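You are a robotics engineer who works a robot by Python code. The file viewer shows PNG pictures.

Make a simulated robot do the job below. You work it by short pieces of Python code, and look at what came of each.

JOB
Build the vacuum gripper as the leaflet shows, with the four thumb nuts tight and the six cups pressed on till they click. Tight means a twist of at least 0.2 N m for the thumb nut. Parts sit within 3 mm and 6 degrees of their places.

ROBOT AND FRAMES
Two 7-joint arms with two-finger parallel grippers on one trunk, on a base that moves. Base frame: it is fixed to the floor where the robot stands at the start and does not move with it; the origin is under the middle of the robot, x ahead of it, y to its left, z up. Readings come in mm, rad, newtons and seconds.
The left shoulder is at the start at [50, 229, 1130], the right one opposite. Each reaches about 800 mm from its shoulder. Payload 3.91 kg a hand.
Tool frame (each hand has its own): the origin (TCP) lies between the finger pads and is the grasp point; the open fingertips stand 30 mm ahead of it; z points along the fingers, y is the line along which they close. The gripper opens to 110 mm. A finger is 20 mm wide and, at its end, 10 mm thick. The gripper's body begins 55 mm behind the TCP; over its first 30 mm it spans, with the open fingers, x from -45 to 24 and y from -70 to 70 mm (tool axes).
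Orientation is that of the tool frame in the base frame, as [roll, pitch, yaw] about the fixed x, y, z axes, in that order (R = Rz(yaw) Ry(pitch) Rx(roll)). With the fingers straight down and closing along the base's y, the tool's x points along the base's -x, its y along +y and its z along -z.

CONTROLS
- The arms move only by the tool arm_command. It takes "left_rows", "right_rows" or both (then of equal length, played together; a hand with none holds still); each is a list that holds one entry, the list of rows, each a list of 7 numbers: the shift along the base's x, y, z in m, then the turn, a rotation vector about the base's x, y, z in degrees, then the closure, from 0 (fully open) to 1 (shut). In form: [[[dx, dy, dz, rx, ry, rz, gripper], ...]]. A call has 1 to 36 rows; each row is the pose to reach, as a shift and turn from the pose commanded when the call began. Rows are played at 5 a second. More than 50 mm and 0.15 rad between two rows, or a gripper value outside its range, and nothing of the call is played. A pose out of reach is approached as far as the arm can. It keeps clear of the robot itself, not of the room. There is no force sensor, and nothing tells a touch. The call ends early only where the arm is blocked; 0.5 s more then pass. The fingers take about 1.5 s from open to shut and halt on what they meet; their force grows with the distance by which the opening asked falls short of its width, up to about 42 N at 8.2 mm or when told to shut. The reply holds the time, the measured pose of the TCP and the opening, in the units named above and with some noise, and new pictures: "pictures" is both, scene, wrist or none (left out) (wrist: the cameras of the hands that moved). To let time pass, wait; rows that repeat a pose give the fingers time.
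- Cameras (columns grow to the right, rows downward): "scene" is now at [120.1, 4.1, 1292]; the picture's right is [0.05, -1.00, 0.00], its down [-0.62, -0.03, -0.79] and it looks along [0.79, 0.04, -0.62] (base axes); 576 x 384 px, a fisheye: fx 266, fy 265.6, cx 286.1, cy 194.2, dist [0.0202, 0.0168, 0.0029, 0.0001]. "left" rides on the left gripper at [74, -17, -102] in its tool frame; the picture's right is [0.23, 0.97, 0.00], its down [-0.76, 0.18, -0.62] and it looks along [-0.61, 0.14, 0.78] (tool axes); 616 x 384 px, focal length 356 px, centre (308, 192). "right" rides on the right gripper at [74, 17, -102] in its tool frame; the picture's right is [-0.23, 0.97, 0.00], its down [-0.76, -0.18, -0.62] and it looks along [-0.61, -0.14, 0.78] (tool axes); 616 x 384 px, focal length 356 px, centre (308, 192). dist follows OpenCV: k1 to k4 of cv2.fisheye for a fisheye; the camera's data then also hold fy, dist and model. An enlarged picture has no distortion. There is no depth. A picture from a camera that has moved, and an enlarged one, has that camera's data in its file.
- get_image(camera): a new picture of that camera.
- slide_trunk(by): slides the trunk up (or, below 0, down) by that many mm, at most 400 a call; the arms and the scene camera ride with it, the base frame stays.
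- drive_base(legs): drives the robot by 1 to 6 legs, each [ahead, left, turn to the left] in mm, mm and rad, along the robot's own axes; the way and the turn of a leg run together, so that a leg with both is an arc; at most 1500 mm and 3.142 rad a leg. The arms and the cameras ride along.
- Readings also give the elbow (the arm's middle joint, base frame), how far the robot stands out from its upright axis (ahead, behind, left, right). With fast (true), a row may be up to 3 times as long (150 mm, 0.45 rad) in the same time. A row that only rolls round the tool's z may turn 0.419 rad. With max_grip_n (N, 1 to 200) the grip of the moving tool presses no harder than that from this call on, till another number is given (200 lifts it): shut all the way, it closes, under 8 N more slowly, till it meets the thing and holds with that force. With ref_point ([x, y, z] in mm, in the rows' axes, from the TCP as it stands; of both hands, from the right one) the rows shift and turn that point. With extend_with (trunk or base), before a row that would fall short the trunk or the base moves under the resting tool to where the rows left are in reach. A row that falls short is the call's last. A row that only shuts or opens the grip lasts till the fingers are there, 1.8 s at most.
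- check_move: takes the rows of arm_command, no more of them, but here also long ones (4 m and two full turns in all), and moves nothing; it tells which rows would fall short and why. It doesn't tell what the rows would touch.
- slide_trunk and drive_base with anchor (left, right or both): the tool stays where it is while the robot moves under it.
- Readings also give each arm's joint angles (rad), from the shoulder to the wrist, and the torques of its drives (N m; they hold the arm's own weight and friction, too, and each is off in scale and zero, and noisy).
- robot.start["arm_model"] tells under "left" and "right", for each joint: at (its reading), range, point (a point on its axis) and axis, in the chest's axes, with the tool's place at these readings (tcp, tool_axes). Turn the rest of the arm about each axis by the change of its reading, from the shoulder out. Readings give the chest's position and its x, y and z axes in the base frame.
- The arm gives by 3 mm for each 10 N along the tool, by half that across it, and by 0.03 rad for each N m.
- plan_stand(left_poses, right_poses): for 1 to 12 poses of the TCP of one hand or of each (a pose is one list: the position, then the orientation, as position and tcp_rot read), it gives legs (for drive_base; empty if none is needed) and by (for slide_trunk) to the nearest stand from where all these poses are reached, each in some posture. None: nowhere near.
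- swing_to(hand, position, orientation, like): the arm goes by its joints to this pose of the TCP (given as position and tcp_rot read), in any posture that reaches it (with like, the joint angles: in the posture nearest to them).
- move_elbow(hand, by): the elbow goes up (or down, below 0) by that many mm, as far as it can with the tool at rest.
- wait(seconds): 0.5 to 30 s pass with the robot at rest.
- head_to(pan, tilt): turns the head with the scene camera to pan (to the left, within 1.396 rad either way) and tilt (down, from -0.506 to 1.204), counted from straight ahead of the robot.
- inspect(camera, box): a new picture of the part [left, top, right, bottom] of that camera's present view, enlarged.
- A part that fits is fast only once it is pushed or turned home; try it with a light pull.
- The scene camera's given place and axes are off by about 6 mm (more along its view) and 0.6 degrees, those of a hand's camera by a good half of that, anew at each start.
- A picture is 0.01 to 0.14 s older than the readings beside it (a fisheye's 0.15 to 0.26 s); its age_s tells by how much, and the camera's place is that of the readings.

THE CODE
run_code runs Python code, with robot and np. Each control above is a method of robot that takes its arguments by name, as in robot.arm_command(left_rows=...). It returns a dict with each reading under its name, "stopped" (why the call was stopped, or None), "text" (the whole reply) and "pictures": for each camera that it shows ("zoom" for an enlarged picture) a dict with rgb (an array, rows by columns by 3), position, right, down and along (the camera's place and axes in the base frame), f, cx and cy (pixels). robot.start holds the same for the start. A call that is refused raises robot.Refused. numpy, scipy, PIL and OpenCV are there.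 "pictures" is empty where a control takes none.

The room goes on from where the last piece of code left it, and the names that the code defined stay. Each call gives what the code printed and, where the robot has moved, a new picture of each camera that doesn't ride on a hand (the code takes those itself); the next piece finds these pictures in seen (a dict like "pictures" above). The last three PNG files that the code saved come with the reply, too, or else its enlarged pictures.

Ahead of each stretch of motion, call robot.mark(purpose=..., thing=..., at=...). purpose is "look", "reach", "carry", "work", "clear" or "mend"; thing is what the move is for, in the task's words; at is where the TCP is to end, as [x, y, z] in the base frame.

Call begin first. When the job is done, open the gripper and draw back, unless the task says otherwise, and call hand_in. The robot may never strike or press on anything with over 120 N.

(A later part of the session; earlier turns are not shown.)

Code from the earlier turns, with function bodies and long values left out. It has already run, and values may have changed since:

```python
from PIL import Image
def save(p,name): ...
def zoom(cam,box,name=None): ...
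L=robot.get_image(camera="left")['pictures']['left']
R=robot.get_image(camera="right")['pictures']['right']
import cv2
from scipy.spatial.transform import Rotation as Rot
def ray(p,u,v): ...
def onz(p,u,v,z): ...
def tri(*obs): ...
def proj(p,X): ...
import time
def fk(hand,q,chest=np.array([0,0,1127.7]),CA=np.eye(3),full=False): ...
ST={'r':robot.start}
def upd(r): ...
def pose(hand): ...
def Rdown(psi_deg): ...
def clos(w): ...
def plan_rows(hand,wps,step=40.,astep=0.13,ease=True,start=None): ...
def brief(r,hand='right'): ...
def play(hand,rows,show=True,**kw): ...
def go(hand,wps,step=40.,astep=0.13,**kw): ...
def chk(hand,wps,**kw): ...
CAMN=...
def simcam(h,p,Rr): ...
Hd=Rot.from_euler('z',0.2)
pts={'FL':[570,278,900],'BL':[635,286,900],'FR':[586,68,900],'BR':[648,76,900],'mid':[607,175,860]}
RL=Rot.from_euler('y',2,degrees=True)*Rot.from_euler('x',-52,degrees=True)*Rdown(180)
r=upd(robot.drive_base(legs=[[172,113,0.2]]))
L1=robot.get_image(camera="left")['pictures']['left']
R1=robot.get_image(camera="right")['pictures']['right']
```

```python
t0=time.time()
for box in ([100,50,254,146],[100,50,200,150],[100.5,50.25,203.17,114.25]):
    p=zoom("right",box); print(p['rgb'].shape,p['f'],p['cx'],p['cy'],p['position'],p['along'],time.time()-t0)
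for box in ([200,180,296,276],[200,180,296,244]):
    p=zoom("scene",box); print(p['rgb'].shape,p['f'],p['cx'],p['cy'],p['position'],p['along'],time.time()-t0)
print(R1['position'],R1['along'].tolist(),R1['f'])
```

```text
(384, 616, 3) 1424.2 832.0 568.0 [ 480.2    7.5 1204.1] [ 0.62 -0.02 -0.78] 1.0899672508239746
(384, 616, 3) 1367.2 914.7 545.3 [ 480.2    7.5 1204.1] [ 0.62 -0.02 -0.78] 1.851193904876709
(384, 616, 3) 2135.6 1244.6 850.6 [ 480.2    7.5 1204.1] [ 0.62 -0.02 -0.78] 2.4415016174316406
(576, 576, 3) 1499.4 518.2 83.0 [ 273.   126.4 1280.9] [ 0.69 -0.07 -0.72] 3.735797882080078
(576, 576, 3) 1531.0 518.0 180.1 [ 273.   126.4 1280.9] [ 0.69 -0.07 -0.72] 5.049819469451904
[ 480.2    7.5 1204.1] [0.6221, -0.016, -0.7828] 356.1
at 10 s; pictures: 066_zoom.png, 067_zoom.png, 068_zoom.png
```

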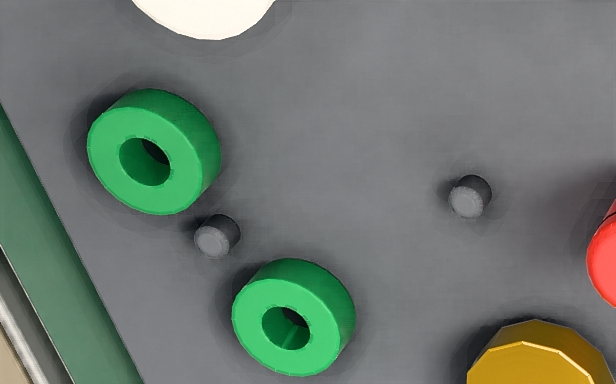

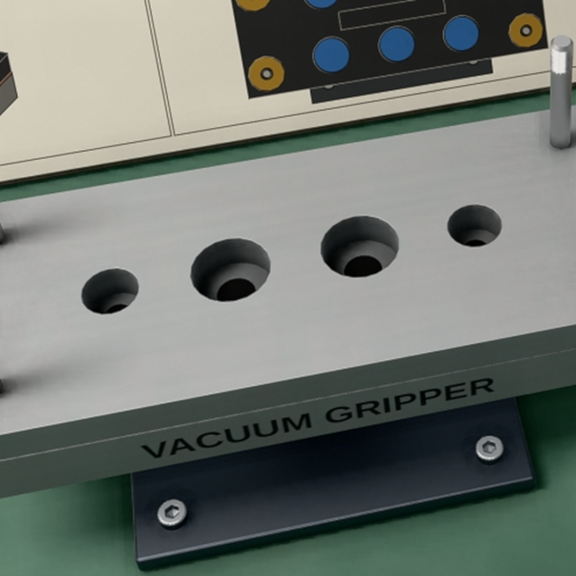

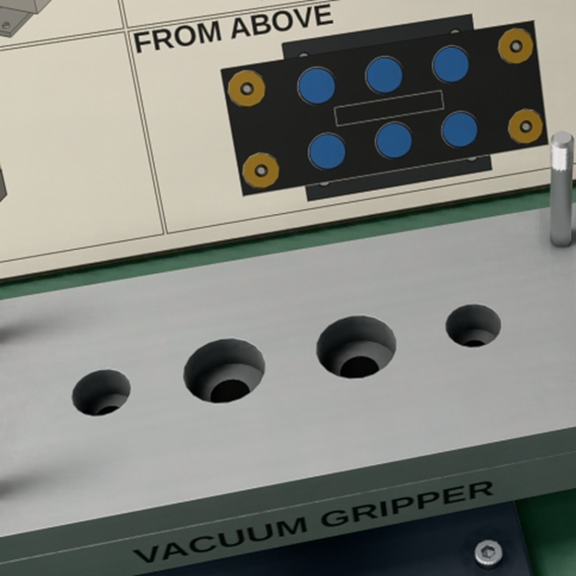

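```python
from scipy import ndimage as ndi
from scipy.optimize import least_squares
import pickle
V={}
def mosaic(cam,name,k=4,rows=(0,1,2),cols=None):
    W,H=616,384; cols=range(k) if cols is None else cols
    img=np.zeros((H*k,W*k,3),np.uint8)
    for j in rows:
        for i in cols:
            p=zoom(cam,[i*W/k,j*H/k,(i+1)*W/k,(j+1)*H/k])
            img[j*H:(j+1)*H,i*W:(i+1)*W]=p['rgb']
    v=dict(rgb=img,f=356.05*k,cx=308*k-0.5,cy=192*k-0.5,cam=cam,**{q:np.array(p[q],float) for q in ('position','right','down','along')})
    v['read']={q:x for q,x in ST['r'].items() if q not in('pictures','text','arm_model')}
    V[name]=v; return v
def snap(cam,box,name=None):
    p=zoom(cam,[float(b) for b in box])
    v=dict(rgb=np.array(p['rgb']).astype(np.uint8),f=p['f'],cx=p['cx']-0.5,cy=p['cy']-0.5,cam=cam,**{q:np.array(p[q],float) for q in ('position','right','down','along')})
    v['read']={q:x for q,x in ST['r'].items() if q not in('pictures','text','arm_model')}
    if name: V[name]=v
    return v
def projN(v,X):
    d=np.atleast_2d(X)-v['position']; z=d@v['along']
    return np.c_[v['cx']+v['f']*(d@v['right'])/z,v['cy']+v['f']*(d@v['down'])/z]
def onzN(v,uv,z):
    uv=np.atleast_2d(uv).astype(float)
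    d=np.outer((uv[:,0]-v['cx'])/v['f'],v['right'])+np.outer((uv[:,1]-v['cy'])/v['f'],v['down'])+v['along']
    return v['position']+d*((z-v['position'][2])/d[:,2])[:,None]
def show(v,name,box=None,marks=None,scale=None,pts=None,maxw=1232):
    img=v['rgb']
    if box is None: box=[0,0,img.shape[1],img.shape[0]]
    box=[int(max(0,box[0])),int(max(0,box[1])),int(min(img.shape[1],box[2])),int(min(img.shape[0],box[3]))]
    im=img[box[1]:box[3],box[0]:box[2]]
    if scale is None: scale=min(1,maxw/im.shape[1])
    im=cv2.resize(im,None,fx=scale,fy=scale,interpolation=cv2.INTER_AREA if scale<1 else cv2.INTER_CUBIC)
    im=np.ascontiguousarray(im)
    T=lambda uv:(int(round((uv[0]+.5-box[0])*scale-.5)),int(round((uv[1]+.5-box[1])*scale-.5)))
    for k,uv in (marks or {}).items():
        cv2.drawMarker(im,T(uv),(255,0,255),cv2.MARKER_CROSS,10,1); cv2.putText(im,str(k),(T(uv)[0]+5,T(uv)[1]-5),cv2.FONT_HERSHEY_SIMPLEX,0.45,(255,0,255),1)
    for P in (pts or []):
        for uv in P: cv2.circle(im,T(uv),1,(255,0,255),-1)
    Image.fromarray(im).save(name); return scale
v=mosaic('right','R1'); show(v,'a.png',[0,0,2464,1152])
v=mosaic('left','L1',cols=(1,2)); show(v,'b.png',[616,0,1848,1152])
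v=snap('scene',[180,160,430,290],'S1'); 
snap('scene',[180,170,320,290],'S1b'); snap('scene',[305,150,430,270],'S1t'); show(V['S1t'],'c.png')
```

```text
at 10 s; pictures: a.png, b.png, c.png
```

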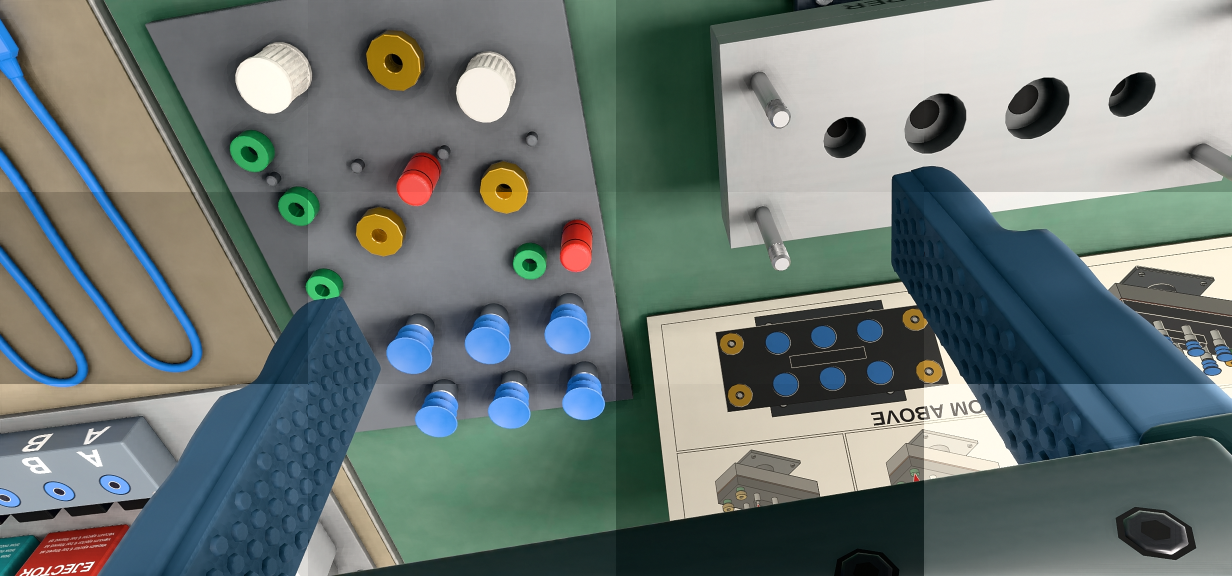

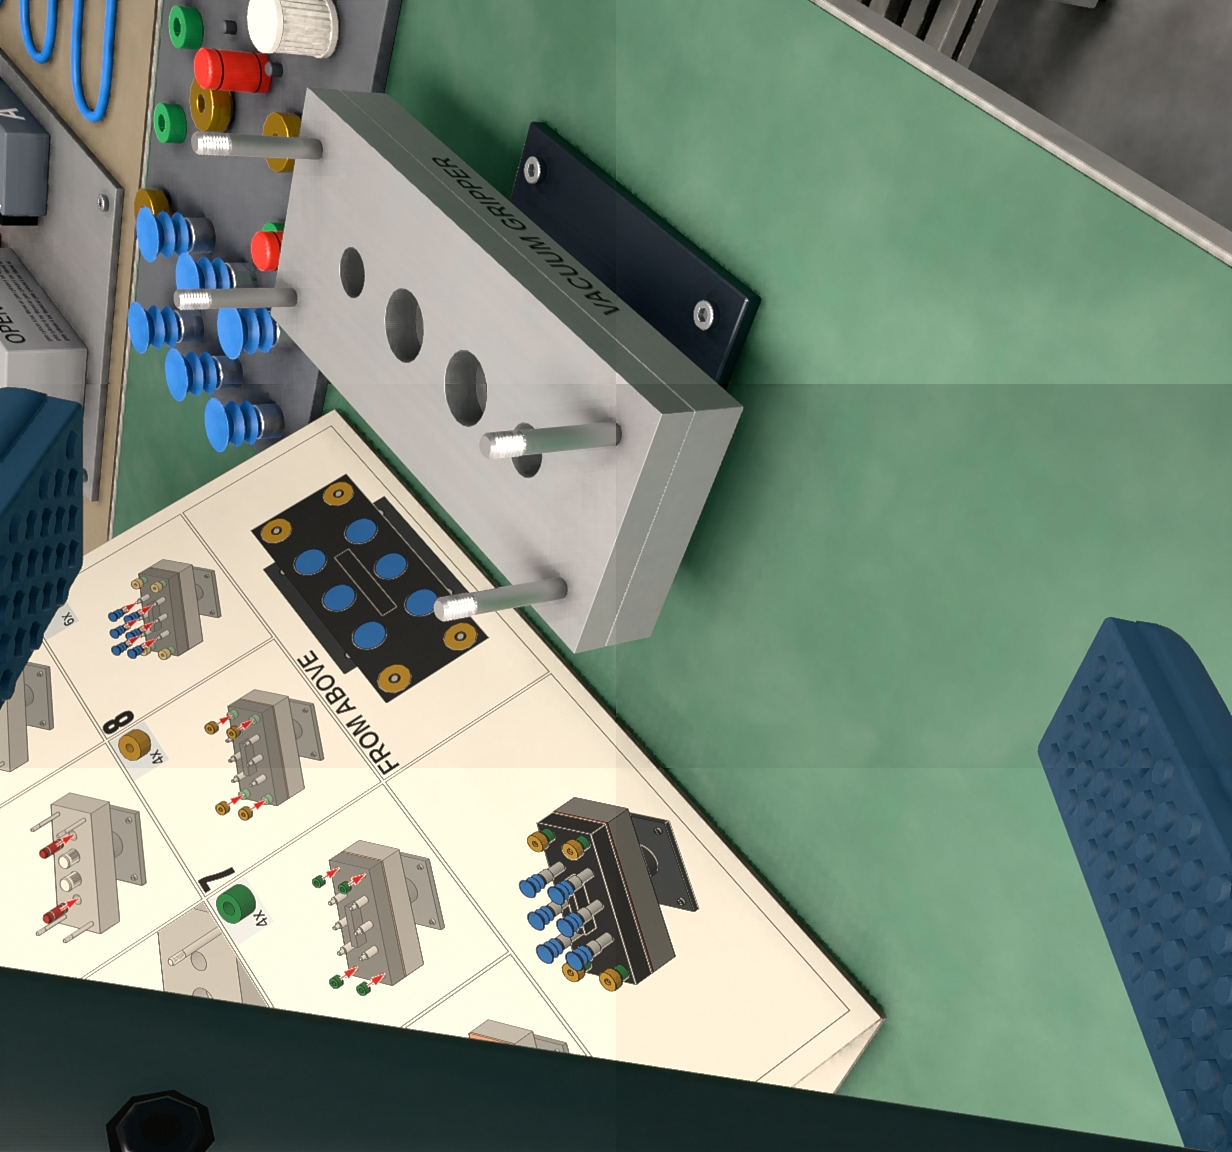

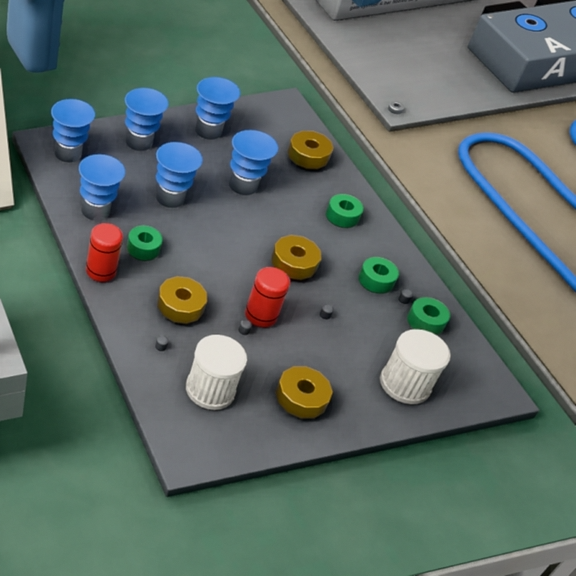

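```python
def sample(img,P):
    return np.stack([ndi.map_coordinates(img[...,c],[P[...,1],P[...,0]],order=1,mode='nearest') for c in range(3)],-1)
def fitc(v,uv,z,r,win=1.5,arc=None,n=72,fixr=False,sign=0,iters=3,tol=0.15):
    """fit horizontal circle at height z. uv: initial pixel centre or 3D point. arc=(a0,a1) deg world azimuth"""
    c=onzN(v,uv,z)[0][:2] if len(uv)==2 else np.array(uv[:2],float)
    th=np.radians(np.linspace(0,360,n,endpoint=False) if arc is None else np.concatenate([np.linspace(a,b,max(8,int(n*abs(b-a)/360))) for a,b in np.atleast_2d(arc)]))
    u0=projN(v,np.r_[c,z])[0]; rad=int(np.linalg.norm(projN(v,np.r_[c,z]+v['right']*(r+win*2+3))[0]-u0)*1.3)+8
    x0,y0=max(0,int(u0[0])-rad),max(0,int(u0[1])-rad)
    sub=cv2.GaussianBlur(v['rgb'][y0:int(u0[1])+rad,x0:int(u0[0])+rad].astype(np.float32),(0,0),0.8)
    for it in range(iters):
        w=win*(1,0.55,0.35,0.3,0.3)[it]
        s=np.linspace(-w,w,41)
        D=np.c_[np.cos(th),np.sin(th)]
        P=c+D[:,None,:]*(r+s)[None,:,None]
        UV=projN(v,np.c_[P.reshape(-1,2),np.full(P.shape[0]*P.shape[1],z)]).reshape(len(th),len(s),2)
        I=sample(sub,UV-[x0,y0]); G=np.gradient(ndi.gaussian_filter1d(I,1.5,axis=1),axis=1)
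        g=np.linalg.norm(G,axis=2) if sign==0 else sign*G.mean(2)
        k=np.argmax(g,1); ok=(k>0)&(k<len(s)-1)
        H_,W_=v['rgb'].shape[:2]; ok&=(UV[:,20,0]>2)&(UV[:,20,0]<W_-3)&(UV[:,20,1]>2)&(UV[:,20,1]<H_-3)
        k=np.clip(k,1,len(s)-2); i=np.arange(len(th))
        a,b,cc=g[i,k-1],g[i,k],g[i,k+1]; off=np.clip(0.5*(a-cc)/(a-2*b+cc-1e-9),-1,1)
        E=(c+D*(r+s[k]+off*(s[1]-s[0]))[:,None])[ok]
        if len(E)<6: return None
        f=(lambda x:np.linalg.norm(E-x[:2],axis=1)-(r if fixr else x[2]))
        sol=least_squares(f,np.r_[c,r],loss='soft_l1',f_scale=tol*2); sol=least_squares(f,sol.x,loss='cauchy',f_scale=tol)
        c=sol.x[:2]; r=r if fixr else sol.x[2]
    res=f(sol.x); inl=np.abs(res)<2*tol
    return dict(c=np.r_[c,z],r=r,uv=projN(v,np.r_[c,z])[0],inl=inl.sum()/len(th),rms=float(np.sqrt(np.mean(res[inl]**2))) if inl.any() else 9,E=projN(v,np.c_[E,np.full(len(E),z)])[inl])
OBS={}  # (view,feature)->fit
def meas(vn,items,out=None,box=None,scale=None,**kw):
    v=V[vn];pts=[];mk={}
    for k,it in items.items():
        uv,z,r=it[:3]; kk=dict(kw); kk.update(it[3] if len(it)>3 else {})
        f=fitc(v,uv,z,r,**kk)
        if f is None: print(vn,k,'none');continue
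        OBS[(vn,k)]=f; pts.append(f['E']); mk[k]=f['uv']
        print(vn,k,f['c'],'r %.2f inl %.2f rms %.2f'%(f['r'],f['inl'],f['rms']))
    if out: show(v,out,box=box,marks=mk,pts=pts,scale=scale)
d=lambda u,v:(2*u,2*v)
meas('R1',{'h4':(d(845,136),860,9),'h3':(d(935,123),860,13),'h2':(d(1037,108),860,13),'h1':(d(1132,94),860,9),
 'fL':(d(485,94),830,13),'fR':(d(268,81),830,13),'n1':(d(394,63),810,5),'n2':(d(504,190),810,5),'n3':(d(379,235),810,5),
 'g1':(d(530,264),808,4.2),'g3':(d(297,209),808,4.2),'g4':(d(250,153),808,4.2),
 'c1':(d(567,332),835,13),'c2':(d(488,342),835,13),'c3':(d(409,353),835,13),'c4':(d(583,403),835,13),'c5':(d(509,412),835,13),'c6':(d(437,421),835,13),
 'sFR':(d(781,118),910,3.2,dict(win=0.8)),'sBR':(d(782,263),910,3.2,dict(win=0.8))},'a.png',box=[0,0,2464,1152])
o=lambda u,v:(u+616,v)
meas('L1',{'h4':(o(352,272),860,9),'h3':(o(404,325),860,13),'h2':(o(465,388),860,13),'h1':(o(527,450),860,9)},'b.png',box=[700,50,1400,700])
show(V['S1b'],'c.png')
```

```text
R1 h4 [604.48 115.29 860.  ] r 10.03 inl 0.99 rms 0.06
R1 h3 [599.1  157.52 860.  ] r 14.24 inl 0.99 rms 0.08
R1 h2 [593.22 203.88 860.  ] r 14.23 inl 1.00 rms 0.08
R1 h1 [587.91 245.95 860.  ] r 9.99 inl 1.00 rms 0.07
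R1 fL [588.76 -62.66 830.  ] r 13.49 inl 0.96 rms 0.06
R1 fR [ 579.69 -169.54  830.  ] r 13.60 inl 0.51 rms 0.17
R1 n1 [ 577.06 -110.53  810.  ] r 4.60 inl 1.00 rms 0.05
R1 n2 [648.46 -61.85 810.  ] r 4.60 inl 1.00 rms 0.06
R1 n3 [ 674.6  -140.88  810.  ] r 4.59 inl 1.00 rms 0.08
R1 g1 [698.29 -52.26 808.  ] r 4.60 inl 1.00 rms 0.06
R1 g3 [ 657.58 -187.12  808.  ] r 4.59 inl 1.00 rms 0.06
R1 g4 [ 623.57 -203.46  808.  ] r 4.60 inl 1.00 rms 0.05
R1 c1 [733.66 -29.49 835.  ] r 14.27 inl 0.93 rms 0.09
R1 c2 [740.25 -80.6  835.  ] r 14.35 inl 1.00 rms 0.07
R1 c3 [ 746.56 -132.38  835.  ] r 13.95 inl 0.89 rms 0.12
R1 c4 [790.18 -22.43 835.  ] r 14.43 inl 1.00 rms 0.09
R1 c5 [796.77 -73.64 835.  ] r 14.43 inl 1.00 rms 0.11
R1 c6 [ 803.47 -124.99  835.  ] r 14.44 inl 0.97 rms 0.10
R1 sFR [578.1   72.36 910.  ] r 3.23 inl 1.00 rms 0.03
R1 sBR [644.92  80.68 910.  ] r 3.25 inl 1.00 rms 0.05
L1 h4 [622.77  83.91 860.  ] r 9.78 inl 0.96 rms 0.11
L1 h3 [617.8  125.88 860.  ] r 13.97 inl 0.94 rms 0.11
L1 h2 [612.32 171.89 860.  ] r 14.01 inl 0.99 rms 0.11
L1 h1 [607.37 213.73 860.  ] r 9.82 inl 0.75 rms 0.11
at 10 s; pictures: a.png, b.png, c.png
```

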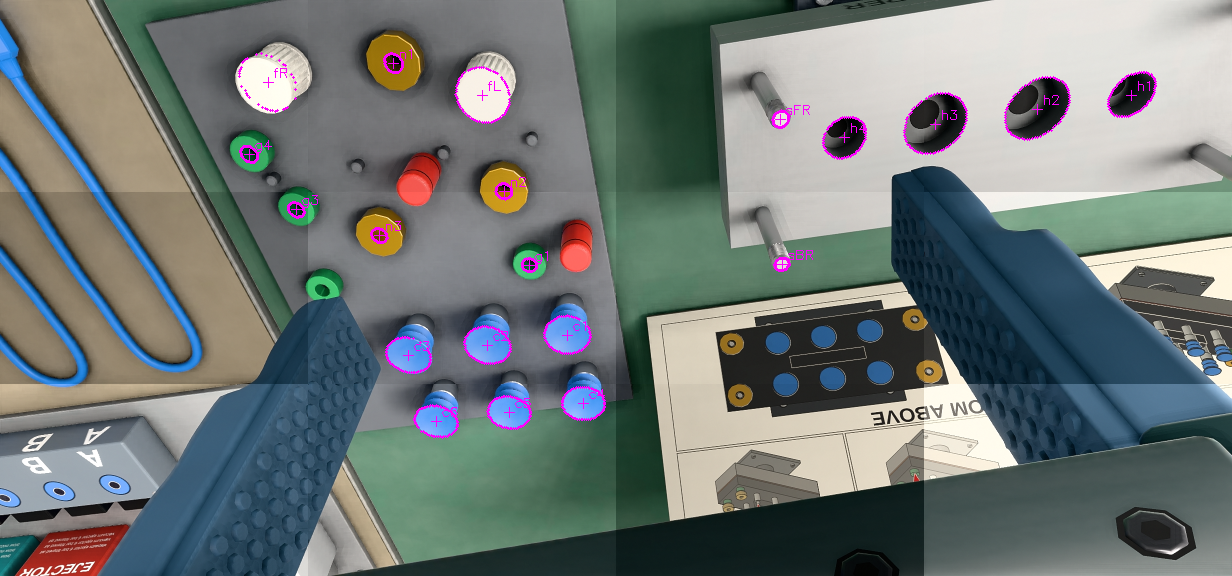

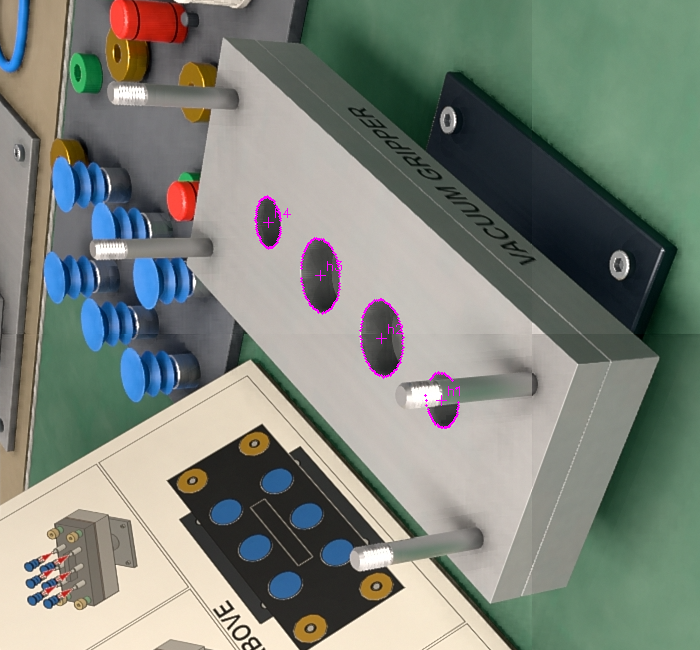

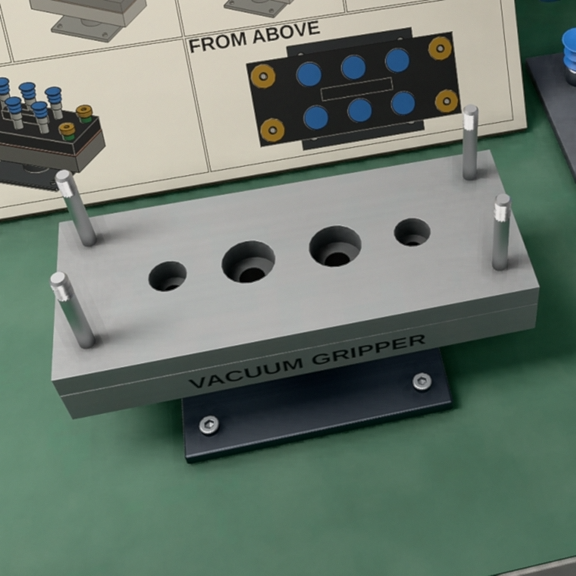

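```python
meas('S1b',{'h4':((412,232),870,9.8),'h3':((335,246),870,14),'h2':((248,261),870,14),'h1':((167,276),870,9.8)})
meas('S1t',{'fL':((220,355),835,13.3),'fR':((422,349),835,13.3),'n1':((306,387),815,4.6),'n2':((184,295),815,4.6),'n3':((298,252),815,4.6),
 'g1':((145,237),813,4.6),'g3':((380,268),813,4.6),'g4':((430,310),813,4.6),
 'c1':((102,168),845,14),'c2':((179,156),845,14),'c3':((254,144),845,14),'c4':((73,112),845,14),'c5':((146,101),845,14),'c6':((218,91),845,14)},'a.png',scale=2)
def triF(k,views=None):
    ob=[(V[vn],*f['uv']) for (vn,kk),f in OBS.items() if kk==k and (views is None or vn in views)]
    return tri(*ob) if len(ob)>1 else None
for k in ['h1','h2','h3','h4']:
    print(k,triF(k),triF(k,['R1','L1']),triF(k,['R1','S1b']))
for k in ['fL','fR','n1','n2','n3','g1','g3','g4','c1','c2','c3','c4','c5','c6']: print(k,triF(k))
```

```text
S1b h4 [603.06 109.79 870.  ] r 9.33 inl 1.00 rms 0.12
S1b h3 [597.72 149.92 870.  ] r 13.38 inl 0.96 rms 0.13
S1b h2 [591.95 194.   870.  ] r 13.35 inl 0.96 rms 0.11
S1b h1 [586.74 234.02 870.  ] r 9.31 inl 0.96 rms 0.10
S1t fL [588.95 -59.01 835.  ] r 13.06 inl 0.88 rms 0.13
S1t fR [ 582.38 -165.05  835.  ] r 13.10 inl 0.76 rms 0.13
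S1t n1 [ 578.53 -105.71  815.  ] r 4.21 inl 0.93 rms 0.15
S1t n2 [646.79 -58.18 815.  ] r 4.18 inl 0.94 rms 0.13
S1t n3 [ 672.28 -134.22  815.  ] r 4.02 inl 0.79 rms 0.13
S1t g1 [694.01 -48.14 813.  ] r 4.33 inl 0.85 rms 0.12
S1t g3 [ 655.67 -178.83  813.  ] r 4.29 inl 0.81 rms 0.15
S1t g4 [ 623.01 -194.87  813.  ] r 4.28 inl 0.85 rms 0.13
S1t c1 [721.69 -23.5  845.  ] r 13.73 inl 0.90 rms 0.13
S1t c2 [728.12 -72.21 845.  ] r 13.70 inl 0.81 rms 0.13
S1t c3 [ 734.65 -121.18  845.  ] r 13.75 inl 0.86 rms 0.13
S1t c4 [774.84 -16.46 845.  ] r 13.74 inl 0.82 rms 0.16
S1t c5 [781.4  -65.24 845.  ] r 13.69 inl 0.82 rms 0.14
S1t c6 [ 787.85 -114.03  845.  ] r 13.76 inl 0.81 rms 0.14
h1 (array([583.92, 233.38, 878.6 ]), [1.7, 4.8, 3.2]) (array([584.73, 233.99, 880.1 ]), [3.2, 3.2]) (array([581.62, 232.61, 877.89]), [0.9, 0.9])
h2 (array([589.08, 193.86, 878.24]), [1.8, 4.6, 3.0]) (array([589.86, 194.4 , 879.65]), [3.1, 3.1]) (array([586.99, 193.3 , 877.3 ]), [0.7, 0.7])
h3 (array([594.83, 150.25, 877.82]), [1.8, 4.4, 2.7]) (array([595.57, 150.67, 879.14]), [3.1, 3.1]) (array([593.03, 149.86, 876.51]), [0.5, 0.5])
h4 (array([600.05, 110.44, 877.51]), [1.8, 4.2, 2.4]) (array([600.73, 110.72, 878.74]), [3.0, 3.0]) (array([598.62, 110.15, 875.76]), [0.2, 0.2])
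fL (array([587.93, -60.28, 835.4 ]), [1.5, 1.5])
fR (array([ 576.79, -161.86,  842.66]), [1.6, 1.6])
n1 (array([ 575.9 , -106.24,  817.97]), [2.0, 2.0])
n2 (array([648.11, -60.33, 812.43]), [1.3, 1.3])
n3 (array([ 674.94, -138.53,  810.99]), [2.1, 2.1])
g1 (array([700.56, -51.94, 804.96]), [1.0, 1.0])
g3 (array([ 657.06, -183.12,  810.72]), [2.6, 2.6])
g4 (array([ 622.09, -197.41,  813.84]), [2.8, 2.8])
c1 (array([739.06, -29.85, 827.68]), [0.5, 0.5])
c2 (array([747.7 , -82.  , 825.46]), [1.1, 1.1])
c3 (array([ 754.93, -134.46,  824.83]), [2.0, 2.0])
c4 (array([799.64, -23.46, 823.58]), [0.1, 0.1])
c5 (array([809.92, -76.55, 820.13]), [0.5, 0.5])
c6 (array([ 820.19, -130.54,  816.85]), [1.2, 1.2])
at 10 s; pictures: a.png
```

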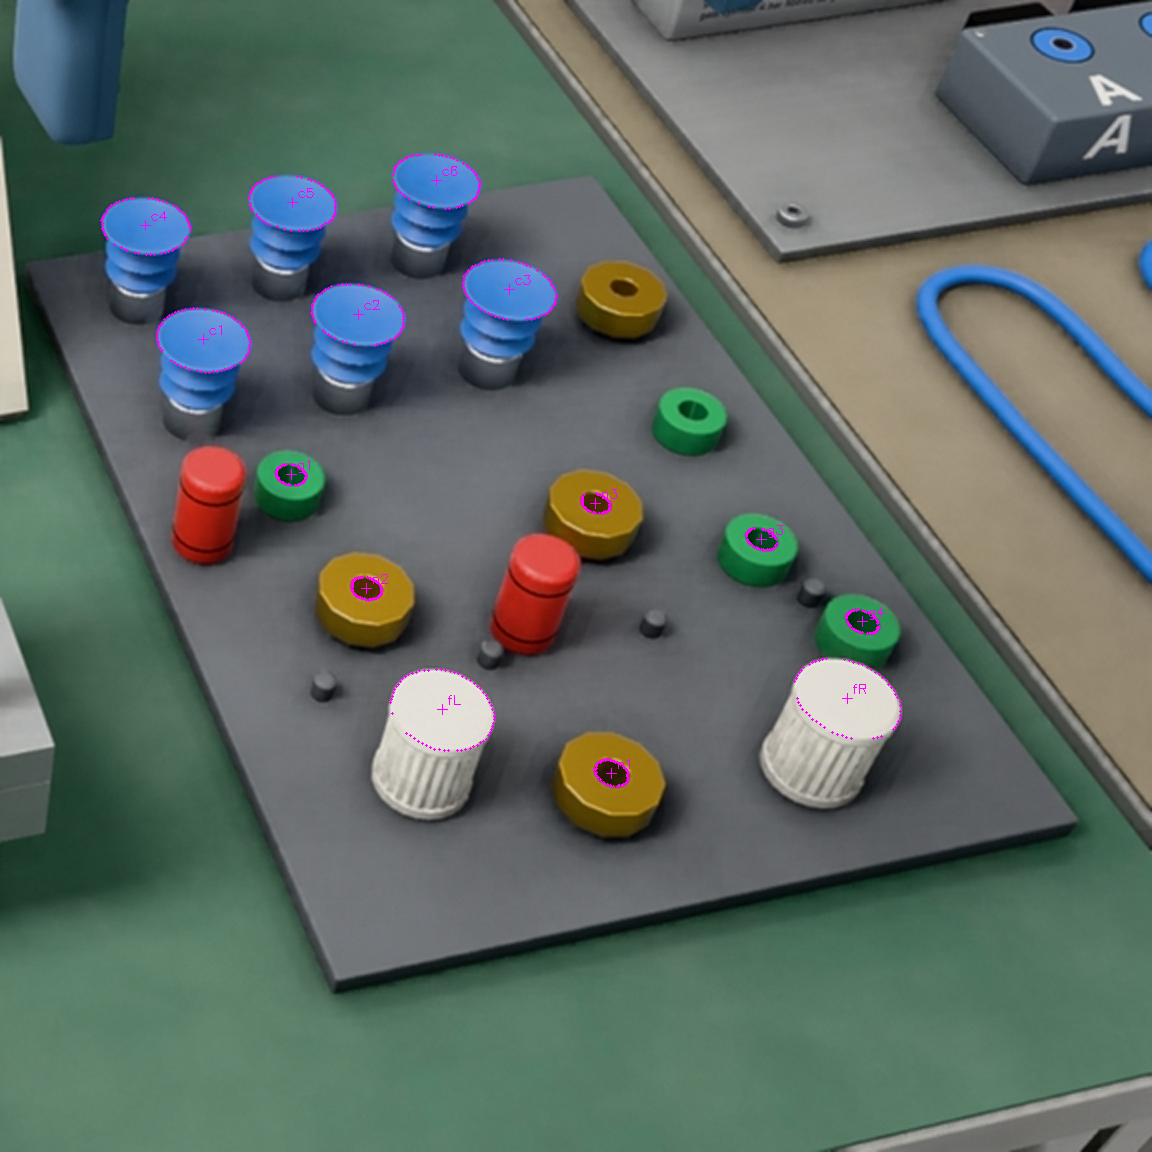

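```python
PSI=97.4
robot.mark(purpose="reach",thing="first filter",at=[588,-61,860])
wps=[dict(p=[588,-61,975],R=Rdown(PSI),g=clos(52))]
chk('right',wps)
r=go('right',wps)
v=mosaic('right','R2'); show(v,'a.png',[0,0,2464,1152])
p0,R0=pose('right');print(R0.inv().apply(v['position']-p0))
```

```text
13 every row is in reach
t 12.9 stopped None right [589.4 -60.5 974.7] rpy deg [-179.85   -0.06   97.17] w 51.5
   q [ 1.65  1.16 -1.55  2.11 -1.49  1.64 -0.53] tau [ 9.02  0.19  8.11 -0.84 -0.01 -0.05 -0.06] elbow [449.2, -329.3, 1143.6] chest z 1131.8
[  74.04   14.49 -100.96]
at 13 s; pictures: scene, a.png
```

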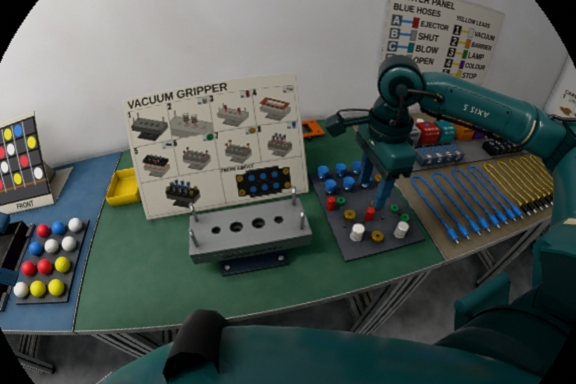

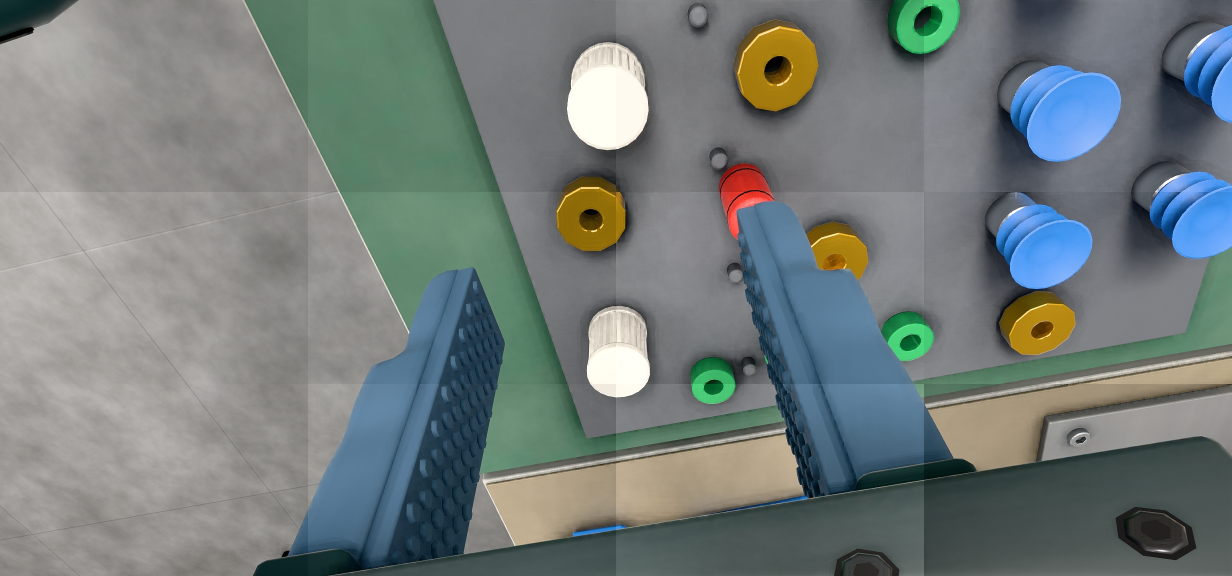

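```python
meas('R2',{'fL':(d(608,107),836,13.3),'fR':(d(618,370),836,13.3),'n1':(d(591,219),814,4.6),'n2':(d(778,70),814,4.6),'n4':(d(1042,330),814,4.6),
 'g1':(d(928,20),812,4.6),'g2':(d(910,342),812,4.6),'g4':(d(713,383),812,4.6),'c2':(d(1074,116),845,14),'c3':(d(1051,253),845,14)},'a.png',box=[900,0,2464,1000],win=2)
meas('S1t',{'n4':((311.5,144),815,4.3),'g2':((346,205),813,4.3)})
GRP=lambda k:{'h':'h','f':'f','n':'n','g':'g','c':'c','s':'s'}.get(k[0],k) if k[0] in 'hfngcs' and k not in SOLO else k
SOLO=set()
POSEID={'S1b':'S1','S1t':'S1'}
def corrected(v,m,dp):
    A=np.c_[v['right'],v['down'],v['along']]
    u,_,vt=np.linalg.svd(A);A=u@vt
    pos=v['position']+A@m[:3]+dp[:3]
    A2=Rot.from_rotvec(dp[3:]).as_matrix()@A@Rot.from_rotvec(m[3:]).as_matrix()
    w=dict(v);w.update(position=pos,right=A2[:,0],down=A2[:,1],along=A2[:,2]);return w
def BA(keys=None,st=0.8,sr=0.002,spx=0.6,verbose=True,extra=None):
    keys=[k for k in OBS if keys is None or keys(k)]
    cnt={}
    for vn,k in keys: cnt[k]=cnt.get(k,0)+1
    feats=sorted(cnt); grps=sorted({GRP(k) for k in feats}); pids=sorted({POSEID.get(vn,vn) for vn,_ in keys}); cams=['right','left','scene']
    x0=[];ix={}
    def add(n,val): ix[n]=slice(len(x0),len(x0)+len(val)); x0.extend(val)
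    for c in cams: add(('m',c),[0]*6)
    for p_ in pids: add(('p',p_),[0]*6)
    for k in feats: add(('f',k),list(np.mean([OBS[q]['c'][:2] for q in keys if q[1]==k],0)))
    for g in grps: add(('z',g),[np.mean([OBS[q]['c'][2] for q in keys if GRP(q[1])==g])])
    x0=np.array(x0,float); sc=np.array([1,1,1,1e-3,1e-3,1e-3])
    byv={}
    for q in keys: byv.setdefault(q[0],[]).append(q[1])
    def X(x,k): return np.r_[x[ix[('f',k)]],x[ix[('z',GRP(k))]]]
    def cv_(x,vn): return corrected(V[vn],x[ix[('m',V[vn]['cam'])]]*sc,x[ix[('p',POSEID.get(vn,vn))]]*sc)
    def res(x):
        out=[]
        for vn,ks in byv.items():
            e=projN(cv_(x,vn),np.array([X(x,k) for k in ks]))-np.array([OBS[(vn,k)]['uv'] for k in ks])
            out.append((e/np.array([OBS[(vn,k)].get('sig',spx) for k in ks])[:,None]).ravel())
        for c in cams: out.append(x[ix[('m',c)]]/(np.array([4,4,6,7,7,7.]) if c=='scene' else np.array([2.2,2.2,3.3,4,4,4.])))
        for p_ in pids: out.append(x[ix[('p',p_)]]/np.array([st]*3+[sr*1e3]*3))
        for g in grps: out.append((x[ix[('z',g)]]-x0[ix[('z',g)]])/100)
        if extra: out.append(extra(lambda k:X(x,k)))
        return np.concatenate(out)
    sol=least_squares(res,x0,loss='soft_l1',f_scale=2.5)
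    x=sol.x; C=np.sqrt(np.diag(np.linalg.inv(sol.jac.T@sol.jac)))
    out=dict(M={c:x[ix[('m',c)]]*sc for c in cams},P={p_:x[ix[('p',p_)]]*sc for p_ in pids},X={k:X(x,k) for k in feats},V={vn:cv_(x,vn) for vn in byv},cost=sol.cost)
    if verbose:
        print('cost',sol.cost,'nres',len(sol.fun),'npar',len(x))
        for c in cams: print('mount',c,x[ix[('m',c)]],'+-',C[ix[('m',c)]])
        for p_ in pids: print('pose',p_,x[ix[('p',p_)]])
        for k in feats:
            rs=[]
            for vn in byv:
                if k in byv[vn]:
                    f=OBS[(vn,k)];w=out['V'][vn];e=np.linalg.norm(projN(w,X(x,k))[0]-f['uv'])
                    rr=np.median(np.linalg.norm(onzN(w,f['E'],X(x,k)[2])-X(x,k),axis=1)) if 'E' in f else 0
                    rs.append('%s %.1fpx r%.2f'%(vn,e,rr))
            print(k,X(x,k),'sz %.1f'%C[ix[('z',GRP(k))]][0],' | '.join(rs[-6:]))
    return out
B=BA(keys=lambda q:q[1][0]!='s' and q!=('R1','fR'))
```

```text
R2 fL [583.73 -60.29 836.  ] r 13.42 inl 0.88 rms 0.06
R2 fR [ 576.09 -168.6   836.  ] r 14.27 inl 0.54 rms 0.16
R2 n1 [ 571.28 -109.09  814.  ] r 4.65 inl 1.00 rms 0.07
R2 n2 [642.97 -59.92 814.  ] r 4.63 inl 1.00 rms 0.03
R2 n4 [ 763.39 -181.81  814.  ] r 4.54 inl 1.00 rms 0.12
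R2 g1 [693.1  -49.94 812.  ] r 4.59 inl 1.00 rms 0.03
R2 g2 [ 707.39 -184.47  812.  ] r 4.58 inl 1.00 rms 0.05
R2 g4 [ 618.34 -201.33  812.  ] r 4.59 inl 1.00 rms 0.06
R2 c2 [731.58 -75.61 845.  ] r 13.94 inl 0.99 rms 0.05
R2 c3 [ 737.79 -125.25  845.  ] r 13.94 inl 1.00 rms 0.06
S1t n4 [ 763.58 -175.56  815.  ] r 4.11 inl 0.71 rms 0.14
S1t g2 [ 708.74 -178.48  813.  ] r 4.32 inl 0.78 rms 0.12
cost 9.8850246196318 nres 149 npar 87
mount right [0.07 0.23 1.56 1.33 2.19 4.84] +- [0.9  1.39 1.88 2.06 2.56 2.78]
mount left [ 0.51 -2.68 -2.88  3.96 -1.09 -2.87] +- [1.94 2.01 2.95 3.41 3.41 3.4 ]
mount scene [-0.25 -0.64 -4.46  5.28  2.57  6.84] +- [1.75 1.89 2.5  2.95 3.39 3.2 ]
pose L1 [-0.34 -0.14 -0.02 -1.    0.57 -0.34]
pose R1 [ 0.28 -0.07 -0.15  0.14  0.13  0.32]
pose R2 [ 0.09  0.19  0.1   0.09 -1.   -0.85]
pose S1 [-0.03  0.01  0.07  0.17 -0.43 -0.52]
c1 [726.34 -27.1  845.25] sz 2.6 R1 0.1px r13.80 | S1t 0.2px r13.96
c2 [732.37 -76.58 845.25] sz 2.6 R1 0.3px r13.83 | S1t 0.3px r13.89 | R2 0.2px r13.92
c3 [ 738.38 -126.22  845.25] sz 2.6 R1 1.0px r13.52 | S1t 0.5px r13.98 | R2 0.4px r13.93
c4 [780.94 -20.41 845.25] sz 2.6 R1 0.1px r13.94 | S1t 0.2px r14.00
c5 [787.02 -69.89 845.25] sz 2.6 R1 0.1px r13.95 | S1t 0.2px r13.95
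c6 [ 793.16 -119.44  845.25] sz 2.6 R1 0.0px r13.93 | S1t 0.1px r13.99
fL [585.26 -58.36 843.29] sz 2.4 R1 0.2px r12.93 | S1t 0.2px r12.97 | R2 0.1px r12.95
fR [ 577.58 -162.85  843.29] sz 2.4 S1t 0.9px r13.03 | R2 0.3px r13.80
g1 [690.7  -48.54 821.44] sz 2.6 R1 0.1px r4.42 | S1t 0.3px r4.33 | R2 0.1px r4.42
g2 [ 704.02 -178.03  821.44] sz 2.6 S1t 0.1px r4.28 | R2 0.0px r4.41
g3 [ 651.01 -177.85  821.44] sz 2.6 R1 0.0px r4.40 | S1t 0.1px r4.29
g4 [ 618.29 -193.48  821.44] sz 2.6 R1 0.2px r4.40 | S1t 0.3px r4.23 | R2 0.3px r4.40
h1 [582.33 231.62 882.3 ] sz 2.4 R1 0.1px r9.34 | L1 0.3px r9.18 | S1b 0.0px r9.19
h2 [587.14 192.2  882.3 ] sz 2.4 R1 0.0px r13.29 | L1 0.1px r13.11 | S1b 0.0px r13.18
h3 [592.46 148.8  882.3 ] sz 2.4 R1 0.0px r13.30 | L1 0.2px r13.09 | S1b 0.1px r13.19
h4 [597.29 109.3  882.3 ] sz 2.4 R1 0.1px r9.36 | L1 0.2px r9.17 | S1b 0.1px r9.20
n1 [ 573.54 -103.84  825.13] sz 2.5 R1 0.2px r4.40 | S1t 0.4px r4.17 | R2 0.3px r4.41
n2 [642.03 -57.4  825.13] sz 2.5 R1 0.0px r4.40 | S1t 0.3px r4.18 | R2 0.1px r4.42
n3 [ 666.66 -132.91  825.13] sz 2.5 R1 0.1px r4.38 | S1t 0.3px r4.09
n4 [ 756.97 -174.56  825.13] sz 2.5 S1t 0.1px r4.12 | R2 0.0px r4.35
at 13 s; pictures: a.png
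```

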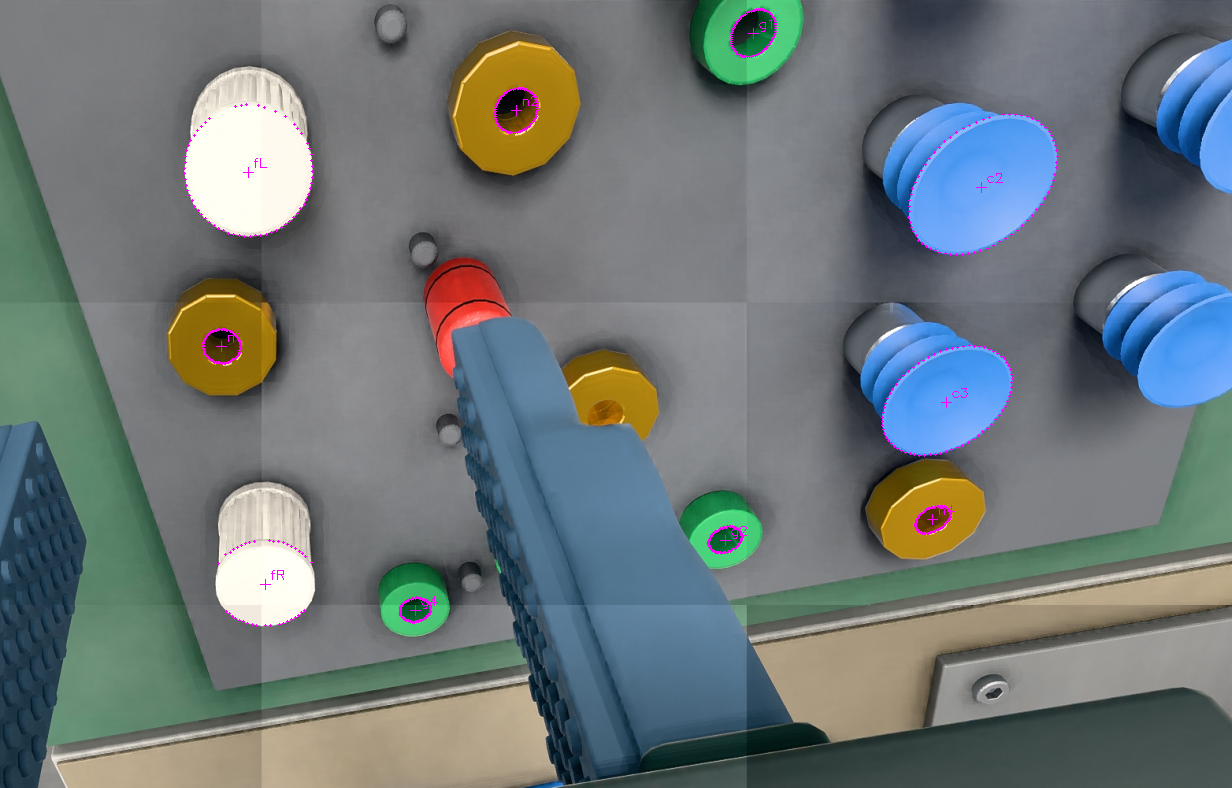

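```python
def extra(X):
    dd=lambda a,b,L:(np.linalg.norm(X(a)-X(b))-L)/0.15
    return np.array([dd('h1','h4',124),dd('c1','c3',100),dd('c4','c6',100),dd('c2','c5',55)])
BAD={('R1','fR'),('R2','fR'),('R1','c3')}
meas('R2',{'fR':(d(618,370),843,13,dict(arc=(170,370),fixr=True))}); meas('R1',{'fR':(d(268,81),843,13,dict(arc=(-130,60),fixr=True))})
BAD={('R1','c3')}
B=BA(keys=lambda q:q[1][0]!='s' and q not in BAD,extra=extra)
def circ(v,c,r,a0=0,a1=360,n=60):
    th=np.radians(np.linspace(a0,a1,n)); return projN(v,np.array(c)+r*np.c_[np.cos(th),np.sin(th),0*th])
def scanz(v,c,r,zs,arc,n=40):
    img=cv2.GaussianBlur(v['rgb'].astype(np.float32),(0,0),0.8); out=[]
    for z in zs:
        a=sample(img,circ(v,[c[0],c[1],z+0.25],r,*arc,n));b=sample(img,circ(v,[c[0],c[1],z-0.25],r,*arc,n))
        out.append(np.median(np.linalg.norm(a-b,axis=1)))
    out=np.array(out); pk=[i for i in range(1,len(zs)-1) if out[i]>=out[i-1] and out[i]>out[i+1]]
    pk=sorted(pk,key=lambda i:-out[i])[:5]
    return [(round(float(zs[i]),1),round(float(out[i]),1)) for i in pk]
X=B['X']
print('bore h3 floor',scanz(B['V']['R1'],X['h3'],13.35,np.arange(850,881,0.1),(10,90)))
print('bore h4 floor',scanz(B['V']['R1'],X['h4'],9.4,np.arange(850,881,0.1),(0,80)))
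print('filter L base',scanz(B['V']['R2'],X['fL'],13,np.arange(800,840,0.1),(70,140)))
print('nut2 base',scanz(B['V']['R2'],X['n2'],14.8,np.arange(800,824,0.1),(100,170)))
print('g4 base',scanz(B['V']['R2'],X['g4'],10,np.arange(800,820,0.1),(60,130)))
show(V['R1'],'a.png',[1400,80,2400,560])
snap('scene',[335,60,465,200],'tmp');show(V['tmp'],'b.png')
```

```text
R2 fR [ 576.59 -164.33  843.  ] r 13.00 inl 1.00 rms 0.08
R1 fR [ 577.3  -165.27  843.  ] r 13.00 inl 0.95 rms 0.13
cost 15.375948152348329 nres 153 npar 87
mount right [-0.32  0.74  2.16  3.89  3.29  5.33] +- [0.86 1.41 1.88 2.01 2.58 2.8 ]
mount left [ 1.65 -1.61 -4.74  3.99 -0.61 -2.81] +- [1.78 1.7  2.78 3.39 3.41 3.4 ]
mount scene [ 0.05 -0.72 -5.92  4.2   1.66  7.57] +- [1.7  1.88 2.09 2.88 3.38 3.19]
pose L1 [-0.38  0.06 -0.06 -0.91  0.66 -0.33]
pose R1 [ 0.28 -0.18  0.51 -0.35  0.59  0.25]
pose R2 [ 0.14  0.12 -0.55  0.15 -1.84 -0.69]
pose S1 [-0.05  0.    0.09  0.27 -0.36 -0.5 ]
c1 [726.69 -27.33 844.02] sz 2.3 R1 0.1px r13.83 | S1t 0.2px r14.00
c2 [732.81 -76.95 844.02] sz 2.3 R1 0.2px r13.88 | S1t 0.2px r13.94 | R2 0.2px r13.96
c3 [ 738.83 -126.57  844.02] sz 2.3 S1t 0.1px r14.00 | R2 0.1px r13.96
c4 [781.34 -20.61 844.02] sz 2.3 R1 0.0px r13.97 | S1t 0.1px r14.02
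c5 [787.39 -70.21 844.02] sz 2.3 R1 0.0px r13.96 | S1t 0.0px r13.98
c6 [ 793.51 -119.86  844.02] sz 2.3 R1 0.0px r13.94 | S1t 0.1px r14.00
fL [585.39 -58.77 841.84] sz 2.3 R1 0.3px r12.98 | S1t 0.1px r13.04 | R2 0.2px r12.96
fR [ 577.61 -163.91  841.84] sz 2.3 R1 1.8px r12.62 | S1t 0.4px r13.06 | R2 1.2px r13.10
g1 [691.51 -49.06 819.12] sz 2.4 R1 0.0px r4.44 | S1t 0.0px r4.33 | R2 0.0px r4.45
g2 [ 704.84 -179.14  819.12] sz 2.4 S1t 0.2px r4.33 | R2 0.1px r4.42
g3 [ 651.66 -179.09  819.12] sz 2.4 R1 0.0px r4.42 | S1t 0.1px r4.30
g4 [ 618.69 -194.7   819.12] sz 2.4 R1 0.6px r4.44 | S1t 0.1px r4.28 | R2 0.5px r4.44
h1 [582.63 232.6  880.93] sz 2.2 R1 0.1px r9.40 | L1 0.4px r9.22 | S1b 0.1px r9.24
h2 [587.46 192.93 880.93] sz 2.2 R1 0.0px r13.36 | L1 0.1px r13.18 | S1b 0.0px r13.25
h3 [592.8  149.29 880.93] sz 2.2 R1 0.1px r13.37 | L1 0.2px r13.15 | S1b 0.1px r13.24
h4 [597.65 109.55 880.93] sz 2.2 R1 0.2px r9.41 | L1 0.3px r9.24 | S1b 0.1px r9.25
n1 [ 573.68 -104.54  823.12] sz 2.3 R1 0.5px r4.43 | S1t 0.3px r4.21 | R2 0.3px r4.45
n2 [642.46 -57.9  823.12] sz 2.3 R1 0.2px r4.43 | S1t 0.1px r4.19 | R2 0.1px r4.44
n3 [ 667.24 -133.78  823.12] sz 2.3 R1 0.1px r4.39 | S1t 0.3px r4.10
n4 [ 757.93 -175.51  823.12] sz 2.3 S1t 0.2px r4.11 | R2 0.1px r4.37
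bore h3 floor [(860.7, 9.5), (861.4, 9.3), (861.2, 9.3), (854.2, 8.5), (862.7, 8.1)]
bore h4 floor [(856.4, 11.5), (859.2, 6.3), (858.4, 6.0), (861.7, 5.4), (862.4, 5.3)]
filter L base [(811.4, 50.6), (814.3, 21.3), (814.6, 20.9), (816.9, 7.5), (817.6, 6.4)]
nut2 base [(819.6, 11.9), (819.4, 11.8), (820.1, 10.6), (821.1, 5.6), (817.3, 2.8)]
g4 base [(818.9, 46.8), (809.0, 33.1), (807.4, 8.2), (806.9, 6.1), (804.8, 6.0)]
at 13 s; pictures: a.png, b.png
```

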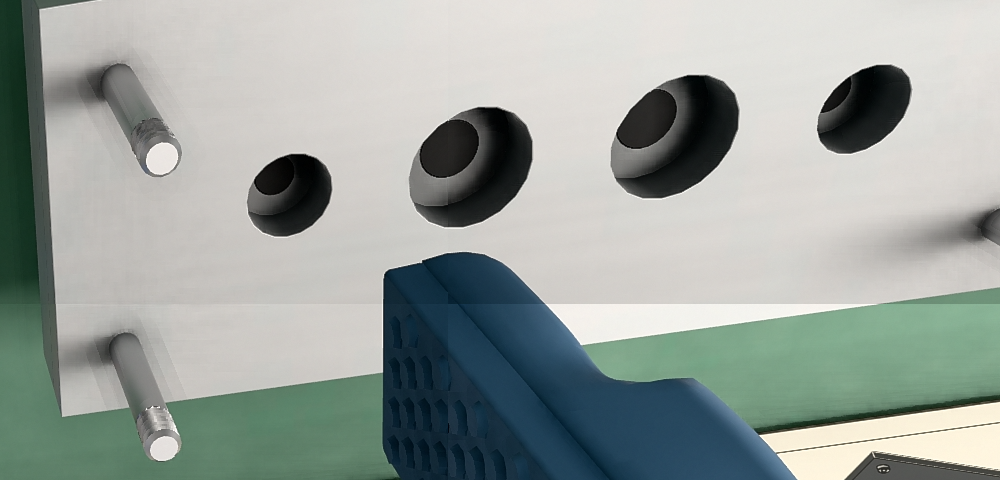

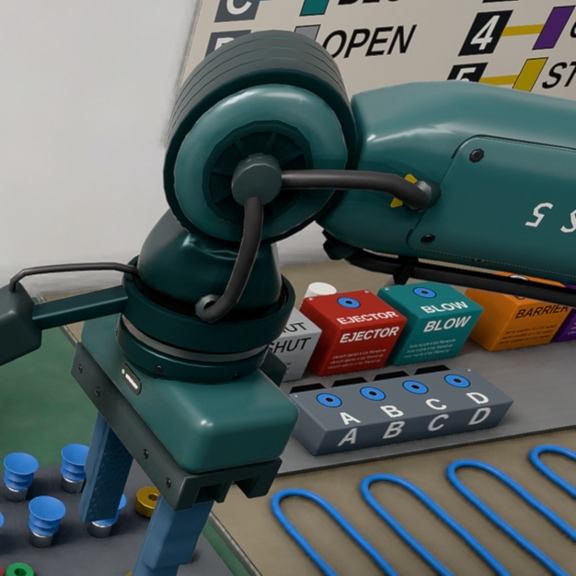

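```python
show(V['R2'],'a.png',[780,480,1080,780],scale=3)
show(V['R2'],'b.png',[1420,360,1720,660],scale=3)
Tn=np.array([74,17,-102.]); An=np.array([[-0.2270,0.9739,0],[-0.7620,-0.1776,-0.6227],[-0.6064,-0.1413,0.7825]]).T
u_,_,vt=np.linalg.svd(An);An=u_@vt
def toolcam(m=None,k=4):
    v=dict(position=Tn.copy(),right=An[:,0],down=An[:,1],along=An[:,2],f=356.05*k,cx=308*k-.5,cy=192*k-.5)
    return v if m is None else corrected(v,m,np.zeros(6))
for m in (None,B['M']['right']):
    tc=toolcam(m)
    print(projN(tc,np.array([[10,-25.75,30],[-10,-25.75,30],[10,25.75,30],[-10,25.75,30]])))
for vn in ('R1','R2'):
    v=V[vn];rd=v['read'];R0=Rot.from_euler('xyz',rd['right_tcp_rot']).as_matrix()
    A=np.c_[v['right'],v['down'],v['along']]
    Rt=A@An.T; pt=v['position']-Rt@Tn
    pf,Rf=fk('right',rd['right_joint angles'],np.array(rd['chest position']),np.array(rd['chest axes']).T)
    print(vn,'from cam',pt,'read',rd['right_position'],'fk',pf,'rot diff',Rot.from_matrix(Rt@R0.T).as_rotvec()*1e3)
```

```text
[[ 970.88  519.17]
 [1030.94  673.4 ]
 [1464.52  413.86]
 [1488.3   583.77]]
[[ 964.08  515.28]
 [1025.8   672.09]
 [1464.41  405.63]
 [1488.98  578.55]]
R1 from cam [ 556.06    5.79 1102.06] read [558.0, 5.6, 1104.3] fk [ 557.39    4.49 1104.92] rot diff [0.02 1.34 0.68]
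R2 from cam [586.93 -60.97 973.81] read [589.4, -60.5, 974.7] fk [587.46 -60.16 974.32] rot diff [-1.91 -0.35 -0.16]
at 13 s; pictures: a.png, b.png
```

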